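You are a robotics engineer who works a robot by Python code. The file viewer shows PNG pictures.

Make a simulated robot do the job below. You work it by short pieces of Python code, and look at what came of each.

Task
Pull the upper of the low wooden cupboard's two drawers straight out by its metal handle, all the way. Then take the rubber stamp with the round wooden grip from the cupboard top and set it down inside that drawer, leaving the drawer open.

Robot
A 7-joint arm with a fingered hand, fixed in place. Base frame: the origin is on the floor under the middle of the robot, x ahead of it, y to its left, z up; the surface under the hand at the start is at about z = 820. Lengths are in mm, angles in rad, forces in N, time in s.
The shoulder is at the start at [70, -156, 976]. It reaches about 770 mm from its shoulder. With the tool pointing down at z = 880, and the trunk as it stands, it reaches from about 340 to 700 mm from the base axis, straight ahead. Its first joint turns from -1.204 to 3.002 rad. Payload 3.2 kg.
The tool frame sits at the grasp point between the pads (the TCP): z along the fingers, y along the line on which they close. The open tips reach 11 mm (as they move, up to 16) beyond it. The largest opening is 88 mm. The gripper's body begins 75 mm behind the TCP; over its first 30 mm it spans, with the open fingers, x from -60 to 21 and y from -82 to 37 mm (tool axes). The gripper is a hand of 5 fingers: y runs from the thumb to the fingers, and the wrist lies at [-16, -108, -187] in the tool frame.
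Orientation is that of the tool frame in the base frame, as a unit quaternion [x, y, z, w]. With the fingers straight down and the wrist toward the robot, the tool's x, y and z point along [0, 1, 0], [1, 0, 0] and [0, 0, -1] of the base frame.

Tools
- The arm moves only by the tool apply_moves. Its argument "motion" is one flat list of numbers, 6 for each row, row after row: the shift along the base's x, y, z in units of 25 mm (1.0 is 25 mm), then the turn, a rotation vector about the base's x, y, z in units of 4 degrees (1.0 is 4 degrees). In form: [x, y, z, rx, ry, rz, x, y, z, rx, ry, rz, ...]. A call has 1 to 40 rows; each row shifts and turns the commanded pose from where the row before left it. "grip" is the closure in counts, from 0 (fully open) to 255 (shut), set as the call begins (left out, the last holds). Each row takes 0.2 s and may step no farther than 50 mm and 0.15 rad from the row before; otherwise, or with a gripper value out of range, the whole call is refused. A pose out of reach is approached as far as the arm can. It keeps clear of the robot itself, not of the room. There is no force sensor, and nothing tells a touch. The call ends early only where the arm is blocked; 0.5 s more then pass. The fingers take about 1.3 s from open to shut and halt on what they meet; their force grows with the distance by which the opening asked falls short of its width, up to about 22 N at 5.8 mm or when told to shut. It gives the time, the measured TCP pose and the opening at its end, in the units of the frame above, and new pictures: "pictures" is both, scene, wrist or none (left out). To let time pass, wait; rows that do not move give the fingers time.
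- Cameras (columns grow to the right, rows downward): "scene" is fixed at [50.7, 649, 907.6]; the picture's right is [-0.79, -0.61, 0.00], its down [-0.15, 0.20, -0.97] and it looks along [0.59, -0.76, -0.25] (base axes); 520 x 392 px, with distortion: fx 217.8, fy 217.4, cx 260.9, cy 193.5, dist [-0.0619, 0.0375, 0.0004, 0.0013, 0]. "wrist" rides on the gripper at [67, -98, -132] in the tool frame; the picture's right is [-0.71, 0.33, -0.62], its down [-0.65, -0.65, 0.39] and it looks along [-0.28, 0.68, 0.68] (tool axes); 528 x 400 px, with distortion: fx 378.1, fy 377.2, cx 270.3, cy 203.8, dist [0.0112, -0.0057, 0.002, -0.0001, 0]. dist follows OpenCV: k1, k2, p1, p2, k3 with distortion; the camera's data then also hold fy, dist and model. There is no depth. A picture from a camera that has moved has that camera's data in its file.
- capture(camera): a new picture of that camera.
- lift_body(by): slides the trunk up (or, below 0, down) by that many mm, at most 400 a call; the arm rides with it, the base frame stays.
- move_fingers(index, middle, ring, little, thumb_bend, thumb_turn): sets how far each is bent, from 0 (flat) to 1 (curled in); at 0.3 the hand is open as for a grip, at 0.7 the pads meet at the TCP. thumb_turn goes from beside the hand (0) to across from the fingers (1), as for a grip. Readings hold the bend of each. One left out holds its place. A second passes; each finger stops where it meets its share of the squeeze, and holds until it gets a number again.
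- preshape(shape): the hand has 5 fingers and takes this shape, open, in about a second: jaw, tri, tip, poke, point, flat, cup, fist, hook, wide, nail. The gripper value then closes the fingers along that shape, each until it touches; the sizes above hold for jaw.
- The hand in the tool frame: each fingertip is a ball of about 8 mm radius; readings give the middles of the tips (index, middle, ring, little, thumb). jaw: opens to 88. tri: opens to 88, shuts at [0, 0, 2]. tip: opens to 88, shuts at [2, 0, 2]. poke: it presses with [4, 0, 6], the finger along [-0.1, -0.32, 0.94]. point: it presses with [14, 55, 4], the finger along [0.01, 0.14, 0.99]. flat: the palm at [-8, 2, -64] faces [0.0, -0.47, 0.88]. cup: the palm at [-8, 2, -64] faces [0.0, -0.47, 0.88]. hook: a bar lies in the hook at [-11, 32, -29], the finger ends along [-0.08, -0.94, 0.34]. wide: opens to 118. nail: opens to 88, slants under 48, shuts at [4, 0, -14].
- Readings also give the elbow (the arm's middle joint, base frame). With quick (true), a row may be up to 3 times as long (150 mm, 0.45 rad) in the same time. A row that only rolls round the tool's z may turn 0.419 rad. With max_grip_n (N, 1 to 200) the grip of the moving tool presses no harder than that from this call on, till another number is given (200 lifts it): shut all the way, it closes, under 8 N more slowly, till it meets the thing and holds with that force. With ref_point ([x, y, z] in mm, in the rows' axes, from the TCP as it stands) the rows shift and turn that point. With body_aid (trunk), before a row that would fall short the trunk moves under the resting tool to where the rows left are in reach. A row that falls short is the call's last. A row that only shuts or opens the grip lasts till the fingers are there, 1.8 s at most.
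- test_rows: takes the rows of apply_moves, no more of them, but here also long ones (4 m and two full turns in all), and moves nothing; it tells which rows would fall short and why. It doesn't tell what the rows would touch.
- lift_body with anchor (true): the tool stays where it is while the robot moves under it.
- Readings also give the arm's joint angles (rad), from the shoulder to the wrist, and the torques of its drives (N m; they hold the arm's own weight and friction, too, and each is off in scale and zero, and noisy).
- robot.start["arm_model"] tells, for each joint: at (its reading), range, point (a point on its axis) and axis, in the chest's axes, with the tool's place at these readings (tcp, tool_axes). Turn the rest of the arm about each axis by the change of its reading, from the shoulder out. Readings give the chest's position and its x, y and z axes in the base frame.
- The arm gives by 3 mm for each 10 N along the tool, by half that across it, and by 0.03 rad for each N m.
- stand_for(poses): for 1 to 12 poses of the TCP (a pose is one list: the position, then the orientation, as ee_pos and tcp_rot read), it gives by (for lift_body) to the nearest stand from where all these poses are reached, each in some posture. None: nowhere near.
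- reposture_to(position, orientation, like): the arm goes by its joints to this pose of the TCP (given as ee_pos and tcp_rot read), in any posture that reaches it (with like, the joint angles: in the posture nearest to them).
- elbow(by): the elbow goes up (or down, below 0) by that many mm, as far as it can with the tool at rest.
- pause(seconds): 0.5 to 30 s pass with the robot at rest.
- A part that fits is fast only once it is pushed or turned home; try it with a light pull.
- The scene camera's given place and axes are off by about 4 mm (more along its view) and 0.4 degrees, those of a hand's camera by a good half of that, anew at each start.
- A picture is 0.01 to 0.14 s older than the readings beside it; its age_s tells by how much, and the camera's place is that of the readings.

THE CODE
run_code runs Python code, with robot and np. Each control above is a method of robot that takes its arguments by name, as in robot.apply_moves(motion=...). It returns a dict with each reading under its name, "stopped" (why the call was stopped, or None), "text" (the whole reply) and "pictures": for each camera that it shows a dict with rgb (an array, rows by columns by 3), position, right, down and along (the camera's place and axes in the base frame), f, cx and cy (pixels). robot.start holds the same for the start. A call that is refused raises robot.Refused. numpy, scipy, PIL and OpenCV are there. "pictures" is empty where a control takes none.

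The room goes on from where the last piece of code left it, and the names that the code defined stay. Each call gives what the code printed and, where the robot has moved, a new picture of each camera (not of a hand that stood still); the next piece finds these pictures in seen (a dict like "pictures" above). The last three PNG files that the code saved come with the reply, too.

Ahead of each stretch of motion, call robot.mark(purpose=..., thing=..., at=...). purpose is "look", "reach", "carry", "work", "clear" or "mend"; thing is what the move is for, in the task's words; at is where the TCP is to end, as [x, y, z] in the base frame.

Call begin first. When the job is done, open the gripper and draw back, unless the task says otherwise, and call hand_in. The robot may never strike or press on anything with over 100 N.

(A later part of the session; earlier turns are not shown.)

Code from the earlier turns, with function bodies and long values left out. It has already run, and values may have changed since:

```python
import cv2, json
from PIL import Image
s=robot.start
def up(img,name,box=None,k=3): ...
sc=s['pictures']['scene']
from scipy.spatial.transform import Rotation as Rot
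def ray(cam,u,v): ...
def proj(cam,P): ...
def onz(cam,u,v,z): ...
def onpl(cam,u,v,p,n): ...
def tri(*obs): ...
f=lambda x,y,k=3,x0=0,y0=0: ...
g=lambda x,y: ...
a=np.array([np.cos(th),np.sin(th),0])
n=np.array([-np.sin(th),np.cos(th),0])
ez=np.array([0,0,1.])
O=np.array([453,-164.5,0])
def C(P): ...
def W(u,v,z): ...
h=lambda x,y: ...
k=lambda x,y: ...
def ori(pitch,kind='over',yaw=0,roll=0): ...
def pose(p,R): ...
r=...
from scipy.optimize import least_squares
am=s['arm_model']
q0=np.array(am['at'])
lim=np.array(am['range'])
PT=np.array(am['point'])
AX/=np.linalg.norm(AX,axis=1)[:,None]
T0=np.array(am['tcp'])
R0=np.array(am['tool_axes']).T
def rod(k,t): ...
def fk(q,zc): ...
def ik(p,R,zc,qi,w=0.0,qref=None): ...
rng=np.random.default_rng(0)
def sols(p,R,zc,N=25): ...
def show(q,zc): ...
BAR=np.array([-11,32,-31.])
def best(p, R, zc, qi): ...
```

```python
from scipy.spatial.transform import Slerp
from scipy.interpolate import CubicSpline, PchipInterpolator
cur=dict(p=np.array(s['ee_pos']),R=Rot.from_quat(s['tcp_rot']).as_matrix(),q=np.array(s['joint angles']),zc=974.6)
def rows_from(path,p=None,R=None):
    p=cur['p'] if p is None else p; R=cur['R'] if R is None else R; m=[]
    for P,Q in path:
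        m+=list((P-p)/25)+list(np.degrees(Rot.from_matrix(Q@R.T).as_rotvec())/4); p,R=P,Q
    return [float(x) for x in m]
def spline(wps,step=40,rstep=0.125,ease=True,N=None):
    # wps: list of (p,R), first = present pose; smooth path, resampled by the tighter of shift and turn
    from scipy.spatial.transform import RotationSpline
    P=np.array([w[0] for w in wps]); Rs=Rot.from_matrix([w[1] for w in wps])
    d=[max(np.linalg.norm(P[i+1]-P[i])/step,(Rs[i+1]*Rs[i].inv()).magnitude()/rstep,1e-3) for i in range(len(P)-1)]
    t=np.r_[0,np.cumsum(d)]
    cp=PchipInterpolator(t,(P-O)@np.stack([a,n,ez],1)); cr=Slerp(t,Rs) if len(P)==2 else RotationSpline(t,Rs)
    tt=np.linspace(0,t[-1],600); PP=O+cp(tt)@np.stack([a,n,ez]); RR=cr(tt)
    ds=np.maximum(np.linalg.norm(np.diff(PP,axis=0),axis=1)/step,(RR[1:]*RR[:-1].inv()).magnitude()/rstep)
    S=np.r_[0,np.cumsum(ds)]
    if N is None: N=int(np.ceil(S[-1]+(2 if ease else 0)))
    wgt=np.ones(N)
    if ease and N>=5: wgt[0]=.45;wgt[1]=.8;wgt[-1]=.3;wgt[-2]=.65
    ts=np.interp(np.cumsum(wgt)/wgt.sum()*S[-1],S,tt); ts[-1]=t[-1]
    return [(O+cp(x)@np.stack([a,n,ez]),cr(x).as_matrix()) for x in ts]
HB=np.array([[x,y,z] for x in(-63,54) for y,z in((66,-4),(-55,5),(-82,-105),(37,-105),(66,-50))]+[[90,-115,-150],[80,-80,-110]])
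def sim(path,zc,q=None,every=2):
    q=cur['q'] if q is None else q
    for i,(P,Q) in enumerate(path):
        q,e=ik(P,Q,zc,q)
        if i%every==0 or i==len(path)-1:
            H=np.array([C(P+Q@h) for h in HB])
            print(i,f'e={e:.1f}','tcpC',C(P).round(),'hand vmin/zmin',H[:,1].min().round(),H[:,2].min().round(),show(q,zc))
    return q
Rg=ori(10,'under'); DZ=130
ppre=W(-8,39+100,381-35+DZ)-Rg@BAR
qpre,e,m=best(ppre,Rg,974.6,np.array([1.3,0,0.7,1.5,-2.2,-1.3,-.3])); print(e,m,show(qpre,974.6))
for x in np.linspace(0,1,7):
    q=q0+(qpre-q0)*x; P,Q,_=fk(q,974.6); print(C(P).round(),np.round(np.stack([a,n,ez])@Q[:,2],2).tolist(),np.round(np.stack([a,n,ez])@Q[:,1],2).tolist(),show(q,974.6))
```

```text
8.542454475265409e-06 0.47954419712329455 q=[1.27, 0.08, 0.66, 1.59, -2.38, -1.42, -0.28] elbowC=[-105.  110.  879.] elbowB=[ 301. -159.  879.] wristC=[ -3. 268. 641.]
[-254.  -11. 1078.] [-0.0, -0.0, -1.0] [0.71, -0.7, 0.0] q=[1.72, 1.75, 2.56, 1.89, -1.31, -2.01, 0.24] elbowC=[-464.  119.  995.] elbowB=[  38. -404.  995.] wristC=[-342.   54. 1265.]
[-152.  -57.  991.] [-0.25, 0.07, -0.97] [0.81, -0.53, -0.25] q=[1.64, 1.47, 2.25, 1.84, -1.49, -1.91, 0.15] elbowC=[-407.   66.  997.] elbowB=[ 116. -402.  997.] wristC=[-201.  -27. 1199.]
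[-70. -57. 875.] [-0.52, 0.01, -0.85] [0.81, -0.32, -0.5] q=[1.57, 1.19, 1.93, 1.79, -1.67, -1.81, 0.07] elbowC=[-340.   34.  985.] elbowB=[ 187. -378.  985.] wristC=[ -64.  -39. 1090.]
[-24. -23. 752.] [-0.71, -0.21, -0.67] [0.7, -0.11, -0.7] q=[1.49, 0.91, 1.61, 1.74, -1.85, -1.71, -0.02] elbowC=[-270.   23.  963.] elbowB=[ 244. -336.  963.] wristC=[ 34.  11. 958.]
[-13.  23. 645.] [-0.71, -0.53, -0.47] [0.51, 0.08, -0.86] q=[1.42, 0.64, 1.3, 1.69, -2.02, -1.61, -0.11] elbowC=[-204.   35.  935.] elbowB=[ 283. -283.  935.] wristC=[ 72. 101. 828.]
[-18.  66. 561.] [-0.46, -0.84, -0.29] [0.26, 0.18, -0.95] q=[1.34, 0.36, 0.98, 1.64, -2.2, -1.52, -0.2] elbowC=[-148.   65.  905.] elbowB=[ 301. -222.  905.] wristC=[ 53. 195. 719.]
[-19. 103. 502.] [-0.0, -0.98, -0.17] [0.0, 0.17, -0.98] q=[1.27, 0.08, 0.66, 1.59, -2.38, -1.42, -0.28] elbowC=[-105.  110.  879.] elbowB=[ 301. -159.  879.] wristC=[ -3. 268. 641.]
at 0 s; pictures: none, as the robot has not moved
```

```python
sl=Slerp([0,1],Rot.from_matrix([cur['R'],Rg]))
Rq=lambda x:fk(q0+(qpre-q0)*x,974.6)[1]
ppre=W(-8,39+105,381-35+DZ)-Rg@BAR
wps=[(cur['p'],cur['R']),(W(-90,60,990),sl(.2).as_matrix()),(W(10,140,800),sl(.52).as_matrix()),(W(0,135,620),sl(.83).as_matrix()),(ppre,Rg)]
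path=spline(wps,step=42,rstep=0.125)
print(len(path))
qe=sim(path,974.6)
m1=rows_from(path)
print(robot.test_rows(motion=m1)['text'])
```

```text
24
0 e=0.0 tcpC [-239.   -5. 1073.] hand vmin/zmin -96.0 1067.0 q=[1.71, 1.73, 2.56, 1.93, -1.31, -2.0, 0.26] elbowC=[-461.  115.  995.] elbowB=[  43. -405.  995.] wristC=[-325.   58. 1261.]
2 e=0.0 tcpC [-176.   19. 1047.] hand vmin/zmin -70.0 1039.0 q=[1.67, 1.59, 2.53, 2.09, -1.33, -1.97, 0.36] elbowC=[-435.   89. 1000.] elbowB=[  80. -406. 1000.] wristC=[-250.   81. 1241.]
4 e=0.0 tcpC [-112.   48. 1010.] hand vmin/zmin -38.0 992.0 q=[1.64, 1.36, 2.44, 2.21, -1.43, -1.98, 0.44] elbowC=[-387.   55. 1002.] elbowB=[ 138. -396. 1002.] wristC=[-171.  110. 1208.]
6 e=0.0 tcpC [-64.  78. 961.] hand vmin/zmin -0.0 930.0 q=[1.6, 1.15, 2.3, 2.3, -1.55, -1.98, 0.46] elbowC=[-334.   33.  998.] elbowB=[ 191. -375.  998.] wristC=[-104.  144. 1163.]
8 e=0.0 tcpC [-25. 109. 905.] hand vmin/zmin 41.0 862.0 q=[1.56, 0.93, 2.1, 2.33, -1.71, -1.99, 0.46] elbowC=[-278.   24.  987.] elbowB=[ 238. -342.  987.] wristC=[ -47.  182. 1107.]
10 e=0.0 tcpC [  2. 132. 847.] hand vmin/zmin 77.0 793.0 q=[1.51, 0.75, 1.89, 2.31, -1.88, -1.97, 0.39] elbowC=[-230.   26.  972.] elbowB=[ 270. -307.  972.] wristC=[  -5.  215. 1047.]
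12 e=0.0 tcpC [ 10. 140. 792.] hand vmin/zmin 84.0 729.0 q=[1.46, 0.66, 1.7, 2.27, -2.02, -1.93, 0.27] elbowC=[-206.   32.  955.] elbowB=[ 283. -286.  955.] wristC=[ 17. 235. 986.]
14 e=0.0 tcpC [  9. 139. 739.] hand vmin/zmin 85.0 670.0 q=[1.42, 0.59, 1.52, 2.22, -2.16, -1.88, 0.12] elbowC=[-192.   38.  939.] elbowB=[ 289. -272.  939.] wristC=[ 26. 249. 925.]
16 e=0.0 tcpC [  5. 138. 686.] hand vmin/zmin 90.0 613.0 q=[1.37, 0.51, 1.34, 2.14, -2.27, -1.82, -0.01] elbowC=[-176.   46.  923.] elbowB=[ 295. -255.  923.] wristC=[ 29. 262. 861.]
18 e=0.0 tcpC [  1. 135. 629.] hand vmin/zmin 96.0 557.0 q=[1.31, 0.41, 1.17, 2.01, -2.38, -1.75, -0.14] elbowC=[-159.   60.  904.] elbowB=[ 298. -233.  904.] wristC=[ 26. 275. 793.]
20 e=0.0 tcpC [ -7. 126. 567.] hand vmin/zmin 99.0 498.0 q=[1.23, 0.31, 1.01, 1.83, -2.48, -1.66, -0.28] elbowC=[-145.   78.  880.] elbowB=[ 295. -210.  880.] wristC=[ 16. 279. 718.]
22 e=0.0 tcpC [-17. 111. 512.] hand vmin/zmin 94.0 447.0 q=[1.14, 0.23, 0.88, 1.64, -2.55, -1.55, -0.39] elbowC=[-138.   96.  856.] elbowB=[ 287. -193.  856.] wristC=[  0. 274. 653.]
23 e=0.0 tcpC [-19. 108. 502.] hand vmin/zmin 93.0 438.0 q=[1.12, 0.22, 0.85, 1.6, -2.56, -1.53, -0.41] elbowC=[-138.  100.  851.] elbowB=[ 285. -189.  851.] wristC=[ -3. 273. 641.]
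every row is in reach
fingertips at the last pose, as now bent (base frame): [[351.0, -99.0, 453.0], [367.0, -88.0, 450.0], [377.0, -73.0, 452.0], [377.0, -47.0, 459.0], [372.0, -107.0, 553.0]]
at 0 s; pictures: scene, wrist
```

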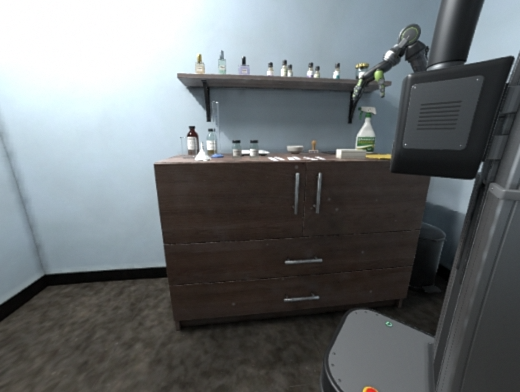

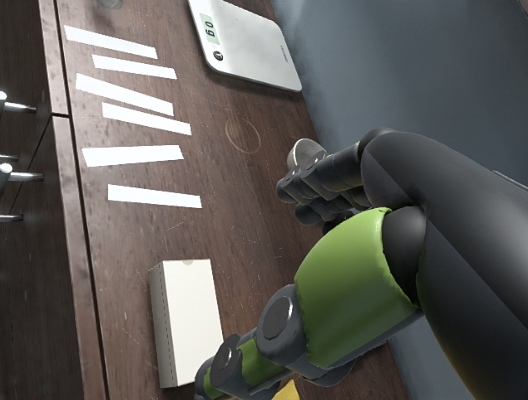

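```python
def upd(r):
    cur.update(p=np.array(r['ee_pos']),R=Rot.from_quat(r['tcp_rot']).as_matrix(),q=np.array(r['joint angles']),zc=r['chest position'][2],r=r)
    print('t',r['time'],'stopped',r['stopped'],'tcpC',C(cur['p']),'elbowC',C(r['elbow']),'zc',cur['zc'],'w',r['gripper_width'],'\n q',r['joint angles'],'\n tau',r['joint torques'],'\n bend',r['bend'],'tips',r['fingertips'])
    return r
robot.mark(purpose='reach',thing="upper drawer's metal handle",at=[float(x) for x in W(-8,39,381)-Rg@BAR])
r=upd(robot.apply_moves(motion=m1,pictures='both')); P1=r['pictures']
print(r['text'])
```

```text
t 5.4 stopped None tcpC [-18.2 108.2 501. ] elbowC [-98.5 117.1 881.3] zc 977.8 w 88.0 
 q [1.269, 0.038, 0.635, 1.581, -2.353, -1.407, -0.258] 
 tau [9.83, -0.37, 3.25, 1.06, -0.17, -0.74, 0.03] 
 bend [0.3, 0.3, 0.3, 0.3, 0.3, 0.98] tips [[9.0, 50.3, -1.4], [-10.5, 51.5, 2.9], [-27.5, 51.5, -0.7], [-46.6, 46.9, -19.5], [0.5, -51.9, 1.8]]
time: 5.4
ee_pos: [364.3, -99.9, 501.0]
tcp_rot: [-0.288, 0.708, -0.597, 0.244]
gripper_width: 88.0
shape: jaw
bend: [0.3, 0.3, 0.3, 0.3, 0.3, 0.98]
fingertips: [[9.0, 50.3, -1.4], [-10.5, 51.5, 2.9], [-27.5, 51.5, -0.7], [-46.6, 46.9, -19.5], [0.5, -51.9, 1.8]]
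joint angles: [1.269, 0.038, 0.635, 1.581, -2.353, -1.407, -0.258]
joint torques: [9.83, -0.37, 3.25, 1.06, -0.17, -0.74, 0.03]
elbow: [300.7, -149.8, 881.3]
joints allow a turn about the tool's z of: [1.92, -1.047]
trunk travel left (down, up): [-601.0, 239.0]
chest position: [0.3, -0.3, 977.8]
chest axes: [[1.0, 0.0, -0.0005], [0.0, 1.0, 0.0006], [0.0005, -0.0006, 1.0]]
at 5 s; pictures: scene, wrist
```

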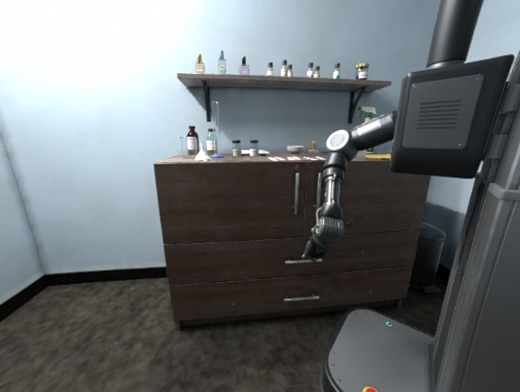

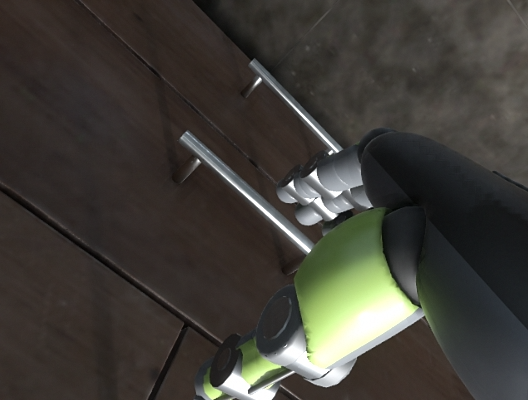

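```python
w1=P1['wrist']
up(w1['rgb'],'a.png',(150,40,350,290),5)
r=upd(robot.preshape(shape='hook'))
r=upd(robot.lift_body(by=-130))
w2=robot.capture(camera='wrist')['pictures']['wrist']; s2=robot.capture(camera='scene')['pictures']['scene']
up(w2['rgb'],'b.png',k=3); up(s2['rgb'],'c.png',(260,210,380,320),9)
```

```text
t 7.0 stopped None tcpC [-18.2 108.2 501.3] elbowC [-98.5 117.1 881.3] zc 977.8 w 40.0 
 q [1.271, 0.04, 0.637, 1.583, -2.353, -1.407, -0.258] 
 tau [9.42, -0.83, 3.01, 0.77, -0.15, -0.85, -0.03] 
 bend [0.63, 0.51, 0.56, 0.67, 0.92, 0.12] tips [[11.0, 32.1, -15.8], [-11.2, 35.9, -10.0], [-31.4, 31.6, -13.9], [-52.5, 21.5, -25.5], [44.8, 36.1, -38.5]]
t 9.1 stopped None tcpC [-18.  109.  371.5] elbowC [-98.9 115.7 747.7] zc 844.5 w 39.9 
 q [1.272, 0.052, 0.649, 1.595, -2.36, -1.419, -0.265] 
 tau [8.98, -1.03, 2.79, 0.57, -0.19, -0.71, -0.02] 
 bend [0.64, 0.54, 0.6, 0.71, 0.92, 0.13] tips [[9.2, 31.3, -16.7], [-10.6, 35.0, -12.3], [-31.2, 29.2, -15.9], [-51.1, 18.8, -29.2], [44.8, 36.1, -38.5]]
at 9 s; pictures: scene, wrist, a.png, b.png, c.png
```

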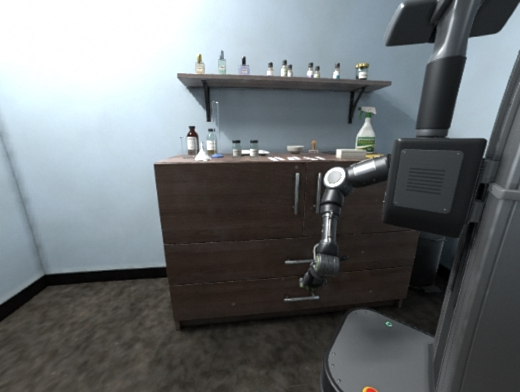

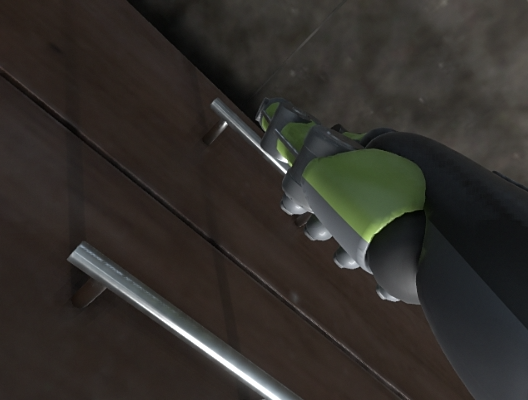

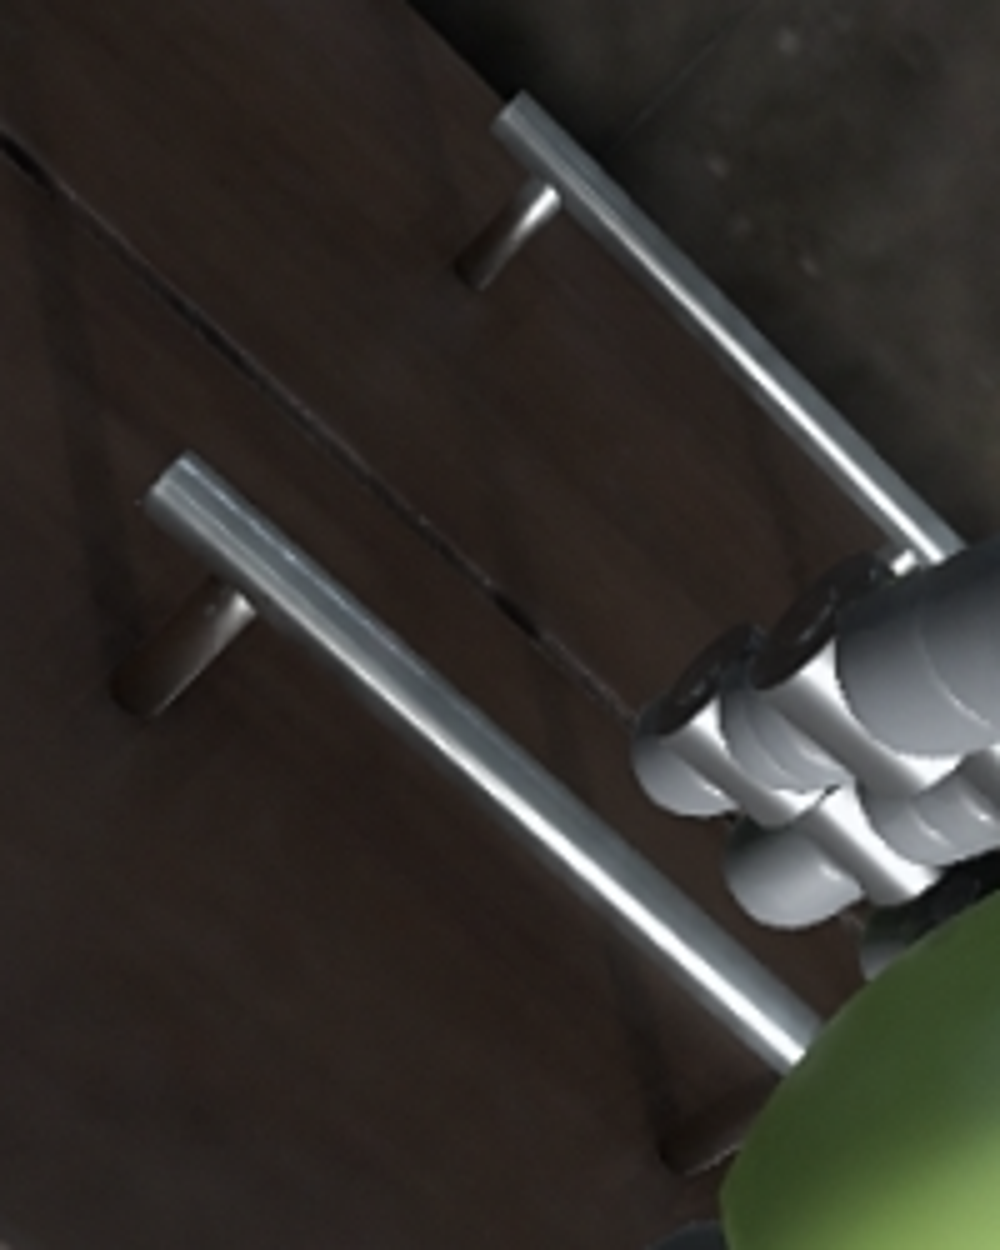

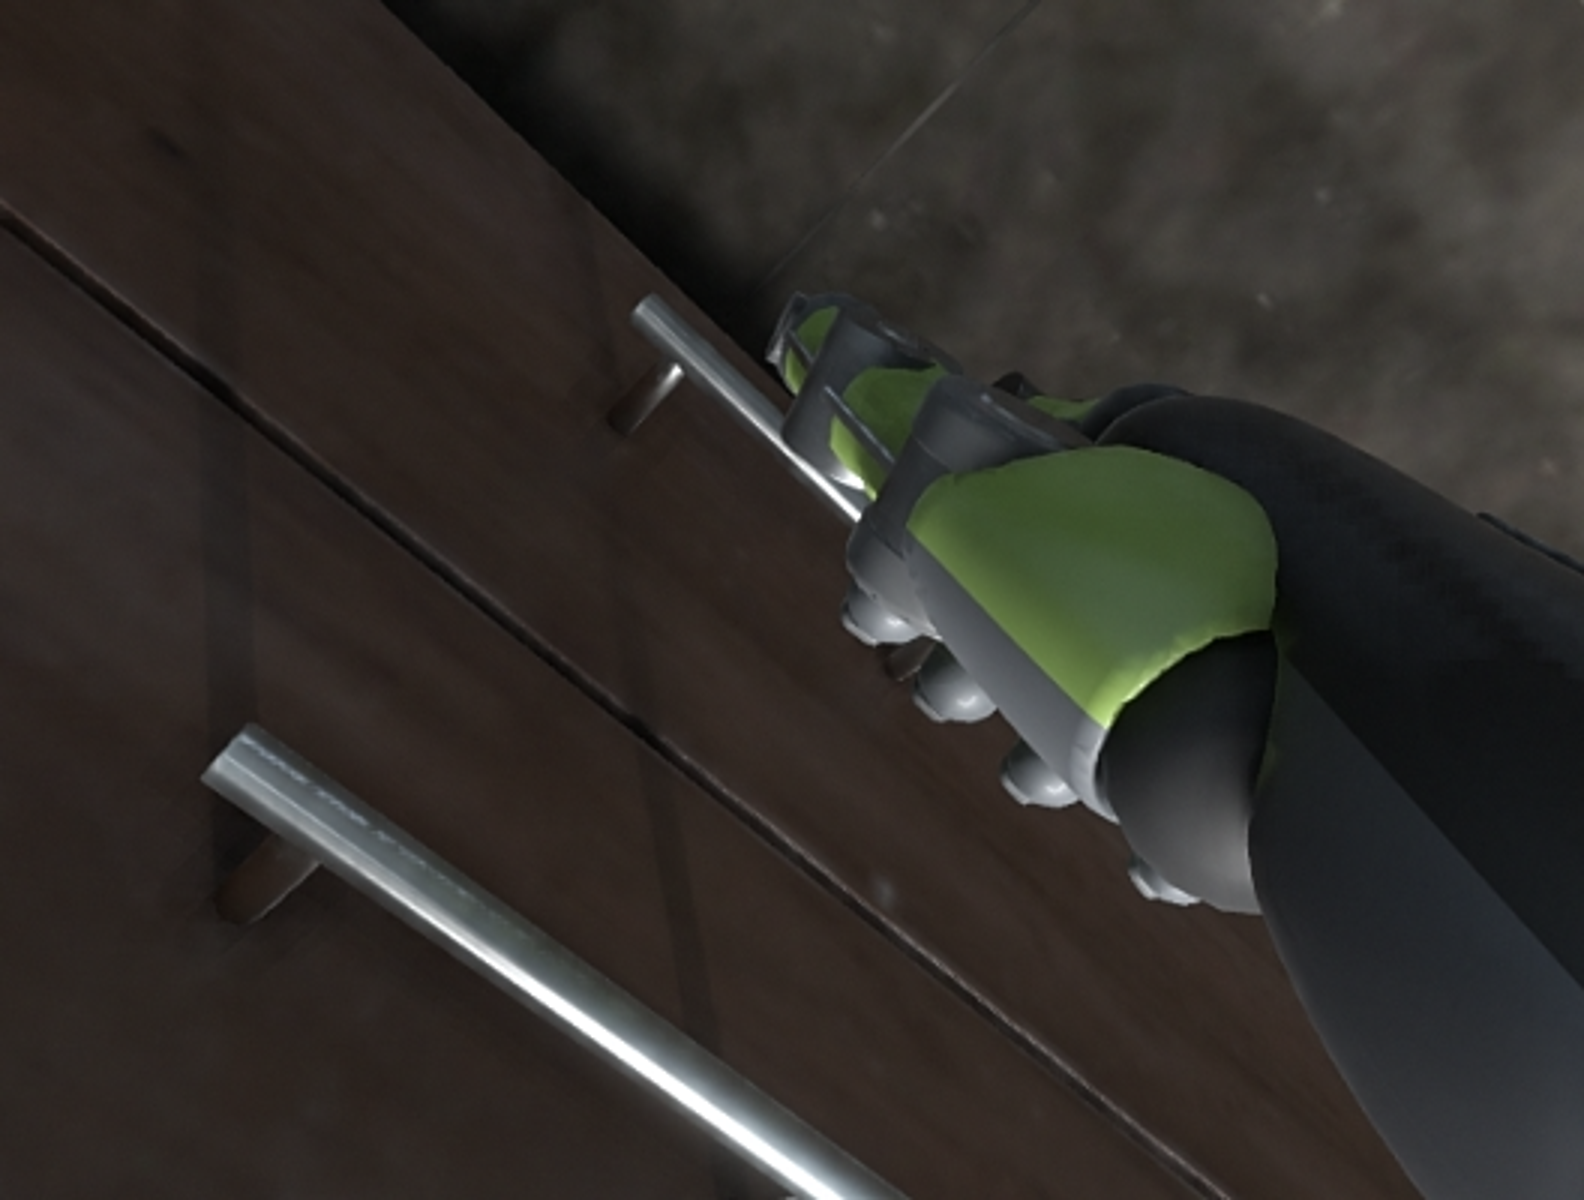

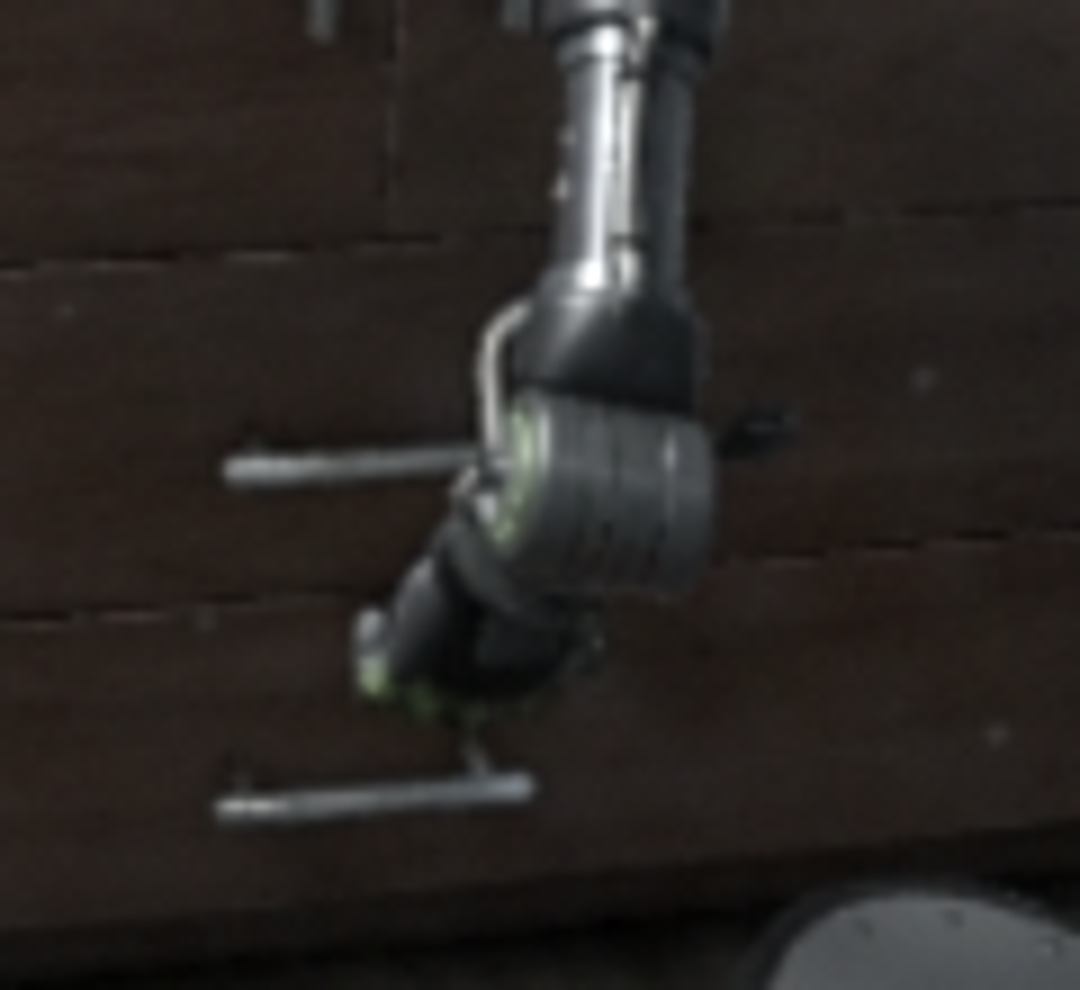

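```python
e=lambda x,y:f(x,y,5,150,40)
def tc(*o):
    P,er=tri(*o); return C(P),er
print('bar L end',tc((w1,*e(166,477)),(w2,*f(224,750))),tc((w1,*e(166,477)),(w2,*f(224,750)),(sc,*k(297,388))))
print('post L foot',tc((w1,*e(130,697)),(w2,*f(234,905))))
print('low bar L end',tc((w1,*e(507,107)),(w2,*f(641,303))),tc((w1,*e(507,107)),(w2,*f(641,303)),(sc,*k(287,840))))
print('low post foot',tc((w1,*e(470,275)),(w2,*f(620,422))))
# bar axis as the meet of two view planes
def plane(cam,p1,p2):
    o,d1=ray(cam,*p1);_,d2=ray(cam,*p2);nn=np.cross(d1,d2);return o,nn/np.linalg.norm(nn)
o1,n1=plane(w1,e(166,477),e(806,1047)); o2,n2=plane(w2,f(224,750),f(846,1199))
for u in(80,0,-40):
    P=np.linalg.solve(np.array([n1,n2,a]),[n1@o1,n2@o2,a@O+u]);print(C(P))
# diameter
P=W(80,39,381)
for cam,p1,p2 in((w1,e(146,500),e(188,452)),(w2,f(200,777),f(248,722))):
    d1=ray(cam,*p1)[1];d2=ray(cam,*p2)[1];print('dia',np.arccos(d1@d2)*np.linalg.norm(P-cam['position']))
print('post R foot',C(onpl(w1,*e(675,1155),O,n)),'post L',C(onpl(w1,*e(130,697),O,n)))
print('gap lines',[C(onpl(w2,*f(*p),O,n)) for p in[(0,213),(1222,1195)]],[C(onpl(w1,*p,O,n)) for p in[(0,186),(186,324)]])
```

```text
bar L end (array([-86.3,  43. , 377.1]), [0.6, 0.6]) (array([-42.8, -98.8, 265.2]), [64.5, 49.2, 93.8])
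post L foot (array([-66.5,   4.1, 377.2]), [0.5, 0.5])
low bar L end (array([-86.3,  42. , 172.8]), [0.4, 0.4]) (array([-38.4, -28.4,  75.2]), [55.6, 50.3, 104.9])
low post foot (array([-65.5,   3.5, 172.1]), [0.6, 0.6])
[ 80.   46.8 380.1]
[ -0.   45.  378.7]
[-40.   44.  377.9]
dia 11.141076906735078
dia 14.069242720218057
post R foot [ 67.4  -0.  370.8] post L [-65.6  -0.  372.7]
gap lines [array([-203.2,    0. ,  273.1]), array([255. ,  -0. , 266.6])] [array([-141.3,   -0. ,  475.9]), array([ -0. ,  -0. , 477.8])]
at 9 s; pictures: none, as the robot has not moved
```

```python
for o_,n_ in((o1,n1),(o2,n2)):
    print([C(np.linalg.solve(np.array([n_,ez,a]),[n_@o_,377.2,a@O+u])) for u in(-86,0,60)])
print('gap low',[C(onz(w2,*f(*p),275)) for p in[(0,213),(660,745),(1222,1195)]])
print('gap top',[C(onz(w1,*p,480)) for p in[(0,186),(186,324),(300,398)]])
print('scene bar',[C(onz(sc,*k(*p),377.2)) for p in [(297,388),(750,364)]],[C(onpl(sc,*k(*p),O+43*n,n)) for p in [(297,388),(750,364)]])
# overlay
def ov(cam,segs,name,k=2):
    im=cv2.resize(cam['rgb'],None,fx=k,fy=k,interpolation=cv2.INTER_CUBIC).copy()
    for A,B in segs:
        pts=proj(cam,np.linspace(A,B,30))*k+(k-1)/2
        cv2.polylines(im,[np.round(pts*16).astype(np.int32)],False,(255,0,0),1,cv2.LINE_AA,4)
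    Image.fromarray(im).save(name)
segs=[(W(-86,43.5,377.3),W(86,43.5,377.3)),(W(-65,43.5,377.3),W(-65,4,377.3)),(W(65,43.5,377.3),W(65,4,377.3)),(W(-86,43,173),W(86,43,173)),(W(-200,4,275),W(250,4,275)),(W(-140,4,480),W(100,4,480))]
ov(w1,segs,'a.png');ov(w2,segs,'b.png')
```

```text
[array([-86. ,  43.1, 377.2]), array([  0. ,  43.9, 377.2]), array([ 60. ,  44.5, 377.2])]
[array([-86. ,  43.2, 377.2]), array([  0. ,  42.7, 377.2]), array([ 60. ,  42.3, 377.2])]
gap low [array([-202.1,    1.9,  275. ]), array([ -4. ,   3.7, 275. ]), array([242.2,   8.4, 275. ])]
gap top [array([-139.8,    6.3,  480. ]), array([ -1.4,   3.5, 480. ]), array([100.6,  12.8, 480. ])]
scene bar [array([ 83.1,  29.5, 377.2]), array([-88.8,  34.3, 377.2])] [array([ 86.3,  43. , 385.8]), array([-84.9,  43. , 382.8])]
at 9 s; pictures: a.png, b.png
```

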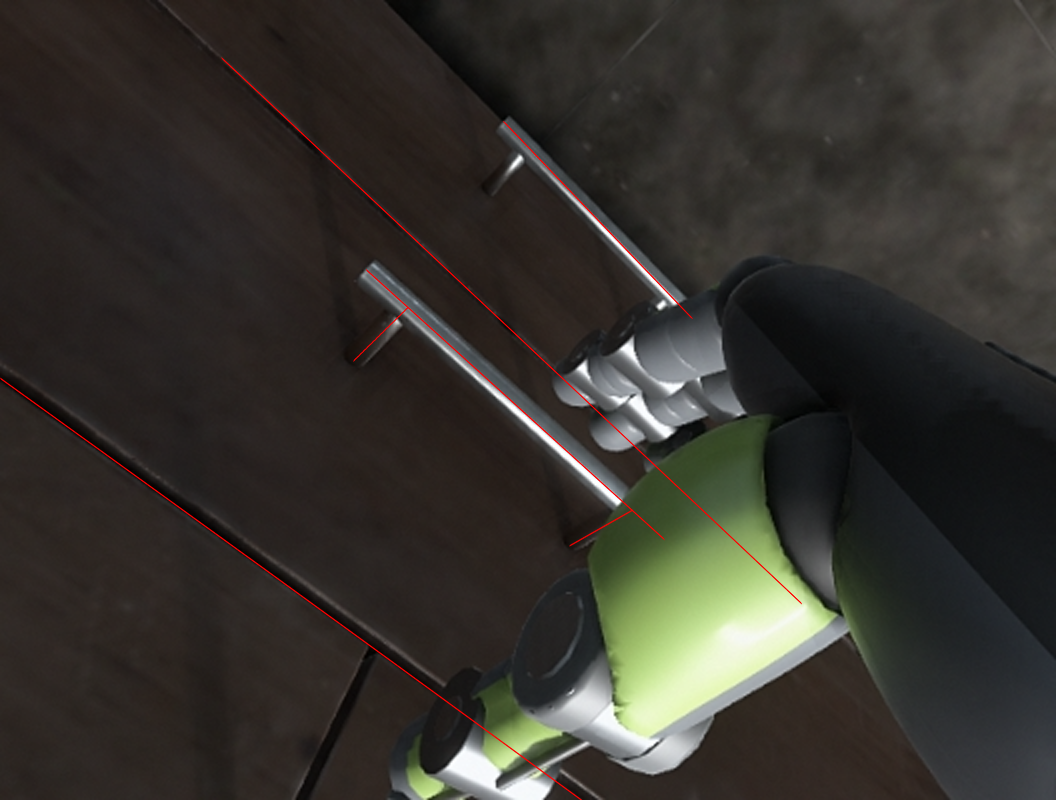

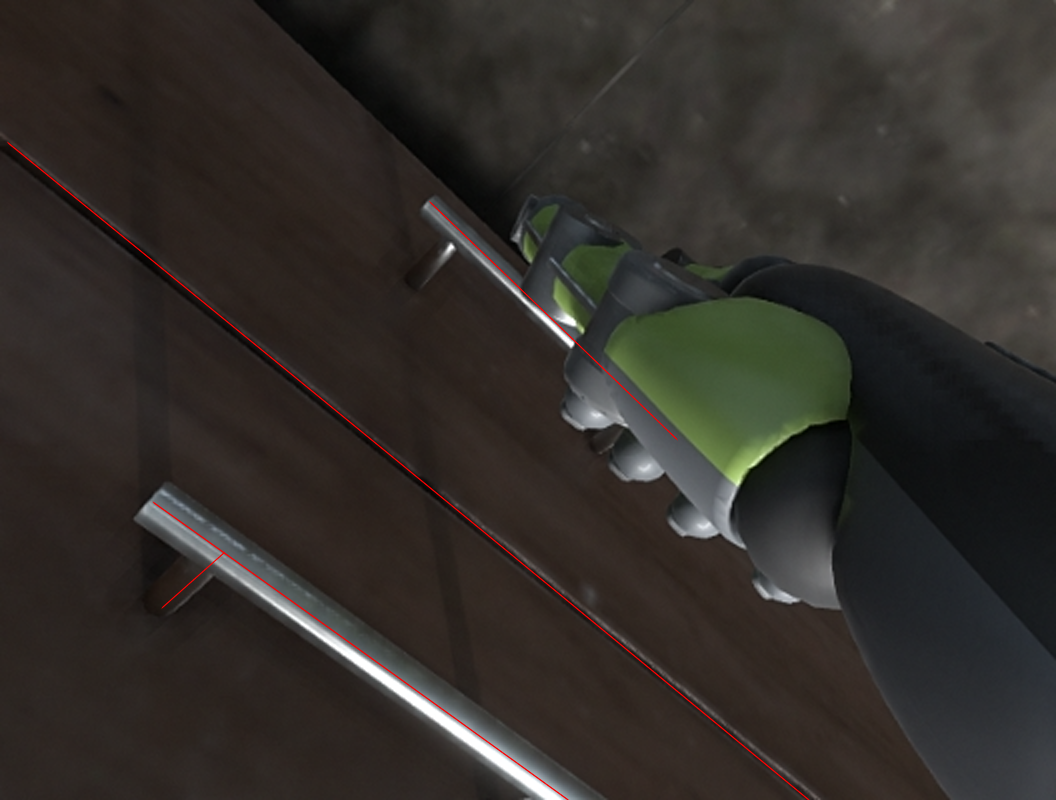

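```python
r=upd(robot.move_fingers(little=0.42,thumb_bend=0.3,thumb_turn=0.0))
w3=robot.capture(camera='wrist')['pictures']['wrist']
up(w3['rgb'],'b.png',k=2)
```

```text
t 10.4 stopped None tcpC [-18.  108.1 370.1] elbowC [-98.9 115.7 747.7] zc 844.5 w 79.4 
 q [1.271, 0.052, 0.649, 1.593, -2.36, -1.417, -0.265] 
 tau [9.33, -0.7, 3.06, 0.83, -0.13, -0.79, -0.04] 
 bend [0.64, 0.54, 0.6, 0.74, 0.3, 0.0] tips [[9.2, 31.3, -16.7], [-10.6, 35.0, -12.3], [-31.2, 29.2, -15.9], [-46.9, 8.3, -22.2], [89.0, -0.8, -56.3]]
at 10 s; pictures: scene, wrist, b.png
```

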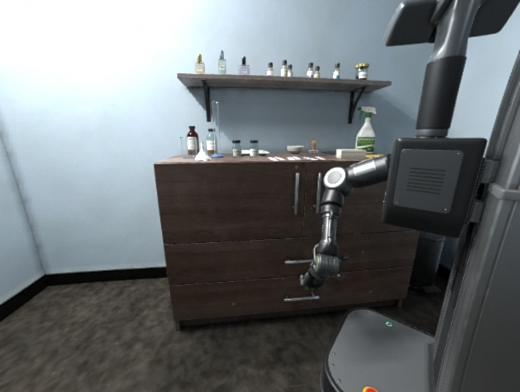

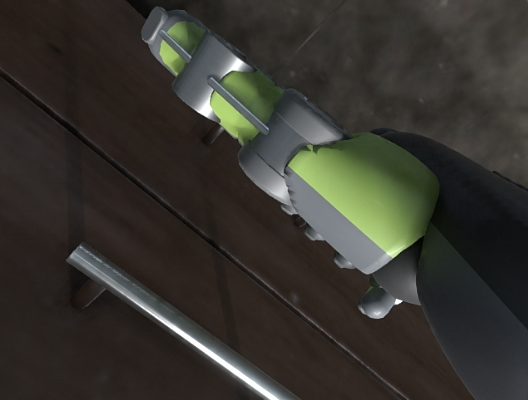

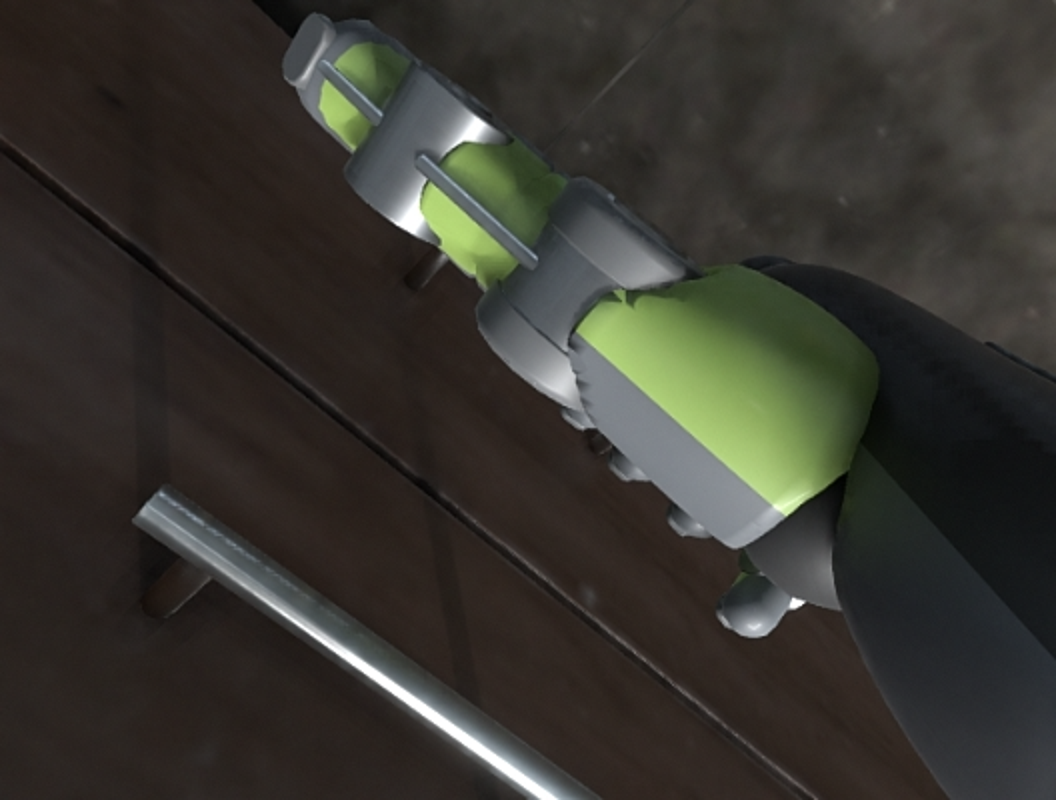

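```python
print(r['text'])
c=robot.capture(camera='wrist'); print(c['text'])
print(robot.test_rows(motion=[0,0,0,0,0,0])['text'])
w3=c['pictures']['wrist']
up(w3['rgb'],'b.png',(260,180,460,340),5)
```

```text
time: 10.4
ee_pos: [364.5, -99.9, 370.1]
tcp_rot: [-0.287, 0.709, -0.596, 0.243]
gripper_width: 79.4
shape: fingers
bend: [0.64, 0.54, 0.6, 0.74, 0.3, 0.0]
fingertips: [[9.2, 31.3, -16.7], [-10.6, 35.0, -12.3], [-31.2, 29.2, -15.9], [-46.9, 8.3, -22.2], [89.0, -0.8, -56.3]]
joint angles: [1.271, 0.052, 0.649, 1.593, -2.36, -1.417, -0.265]
joint torques: [9.33, -0.7, 3.06, 0.83, -0.13, -0.79, -0.04]
elbow: [301.4, -151.0, 747.7]
trunk travel left (down, up): [-471.0, 369.0]
chest position: [0.7, -0.2, 844.5]
chest axes: [[1.0, 0.0, -0.0005], [0.0, 1.0, 0.0006], [0.0005, -0.0006, 1.0]]
taken
every row is in reach
fingertips at the last pose, as now bent (base frame): [[341.0, -91.0, 344.0], [360.0, -79.0, 340.0], [372.0, -63.0, 346.0], [381.0, -50.0, 368.0], [261.0, -122.0, 382.0]]
at 10 s; pictures: scene, wrist, b.png
```

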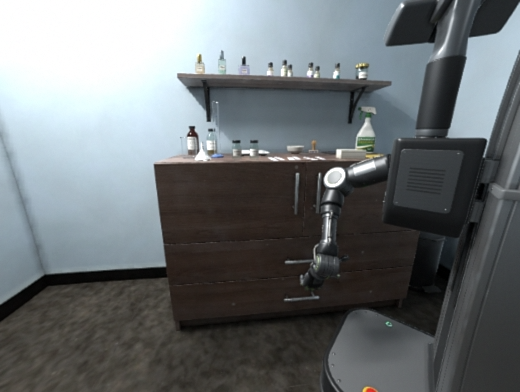

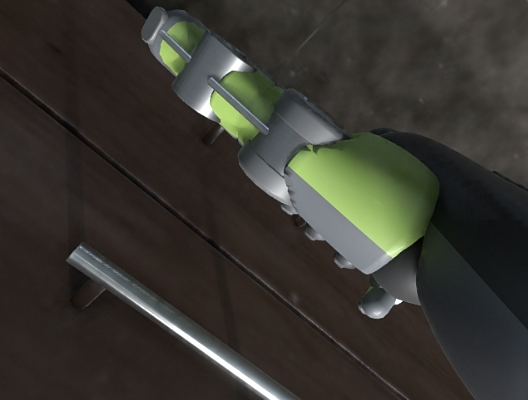

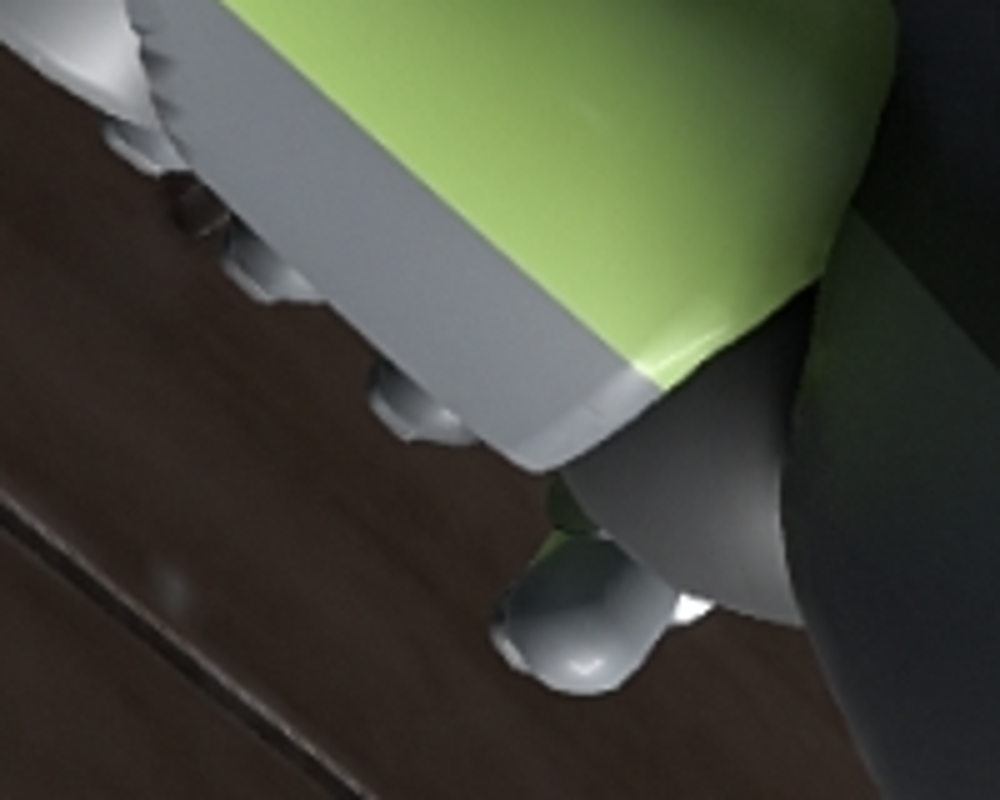

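```python
r=upd(robot.move_fingers(little=0.40))
```

```text
t 11.7 stopped None tcpC [-18.  108.1 370.1] elbowC [-98.9 115.7 747.7] zc 844.5 w 101.1 
 q [1.271, 0.052, 0.649, 1.593, -2.36, -1.417, -0.265] 
 tau [9.33, -0.83, 3.03, 0.83, -0.15, -0.77, -0.04] 
 bend [0.64, 0.54, 0.6, 0.65, 0.3, 0.0] tips [[9.2, 31.3, -16.7], [-10.6, 35.0, -12.3], [-31.2, 29.2, -15.9], [-47.2, 18.8, -15.8], [95.9, -26.2, -69.1]]
at 12 s; pictures: scene, wrist
```

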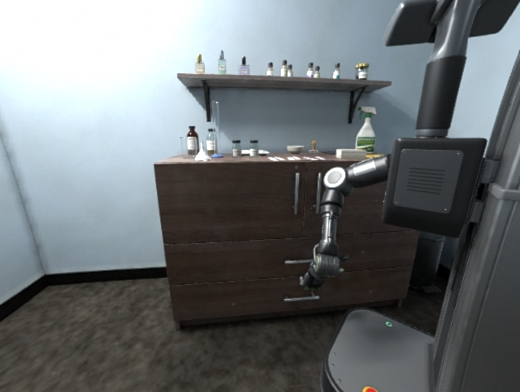

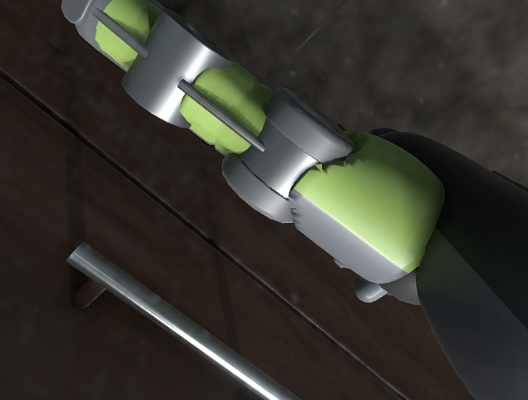

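```python
Rg=ori(5,'under')
def tipsC():
    return np.array([C(cur['p']+cur['R']@np.array(t)) for t in cur['r']['fingertips']])
path=spline([(cur['p'],cur['R']),(W(-18,48,372),Rg)],step=14,rstep=0.05)
print(len(path))
r=upd(robot.apply_moves(motion=rows_from(path),pictures='both')); print(tipsC())
w4=r['pictures']['wrist']; ov(w4,segs,'a.png')
```

```text
7
t 13.6 stopped None tcpC [-17.3  49.  374. ] elbowC [-108.1  103.7  755. ] zc 846.1 w 101.2 
 q [1.295, 0.103, 0.586, 1.513, -2.403, -1.354, -0.309] 
 tau [10.65, 0.0, 2.52, 0.38, -0.26, -0.96, 0.0] 
 bend [0.64, 0.54, 0.6, 0.44, 0.3, 0.0] tips [[9.2, 31.3, -16.7], [-10.6, 35.0, -12.3], [-31.2, 29.2, -15.9], [-49.1, 36.9, -16.2], [95.9, -26.2, -69.1]]
[[ -26.5   68.5  344.4]
 [  -6.6   64.6  340.4]
 [  13.9   67.7  346.5]
 [  31.8   68.8  338.9]
 [-113.5  114.9  406.4]]
at 14 s; pictures: scene, wrist, a.png
```

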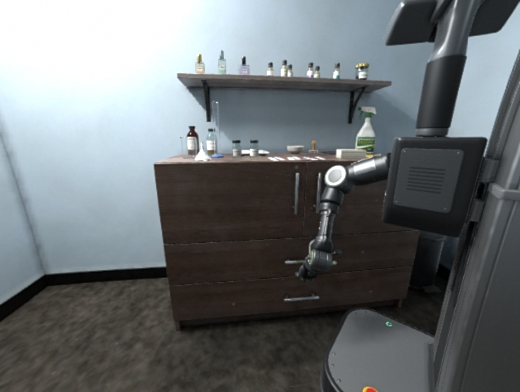

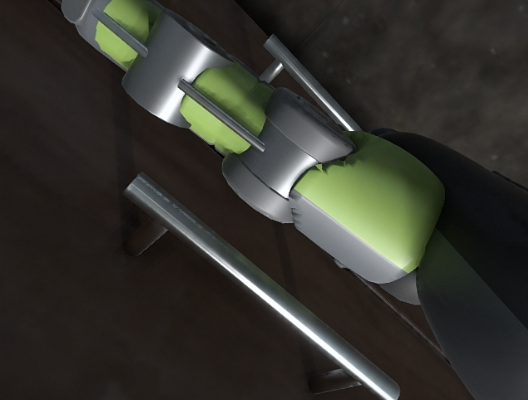

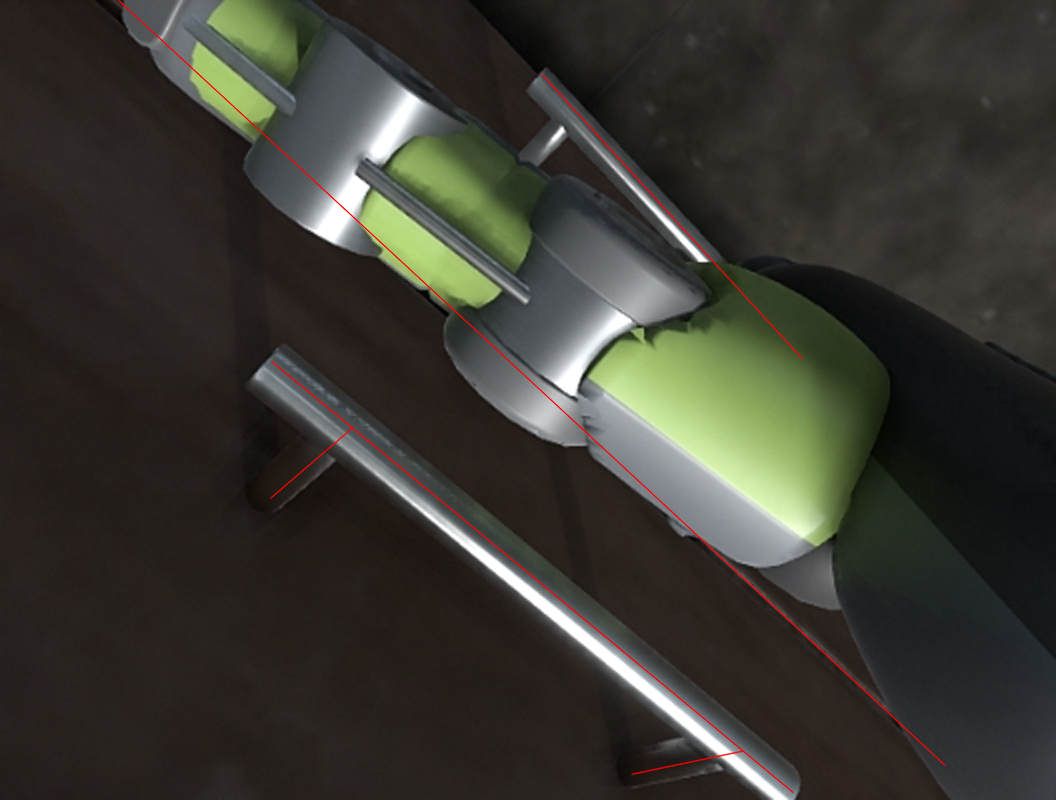

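```python
pts=[(42,375),(32,376),(21,378),(11,382),(4.5,389),(2.5,397),(2.5,404),(3,408),(3,409)]
path=[(W(-18,v,z),Rg) for v,z in pts]
r=upd(robot.apply_moves(motion=rows_from(path),pictures='both')); print(tipsC())
w5=r['pictures']['wrist']; ov(w5,segs,'a.png'); up(r['pictures']['scene']['rgb'],'c.png',(260,210,380,320),8)
```

```text
t 15.9 stopped None tcpC [-19.7   8.1 401.9] elbowC [-117.    83.9  787. ] zc 846.3 w 101.2 
 q [1.421, 0.187, 0.56, 1.597, -2.389, -1.325, -0.382] 
 tau [18.54, 1.75, 2.54, -4.08, -0.98, -4.24, 0.42] 
 bend [0.64, 0.54, 0.6, 0.33, 0.3, 0.0] tips [[9.2, 31.3, -16.7], [-10.6, 35.0, -12.3], [-31.2, 29.2, -15.9], [-48.6, 44.2, -17.5], [95.9, -26.2, -69.1]]
[[ -30.2   27.   372.3]
 [ -10.5   23.2  367.6]
 [  10.3   26.6  373. ]
 [  27.1   29.6  357.6]
 [-115.5   73.7  436.4]]
at 16 s; pictures: scene, wrist, a.png, c.png
```

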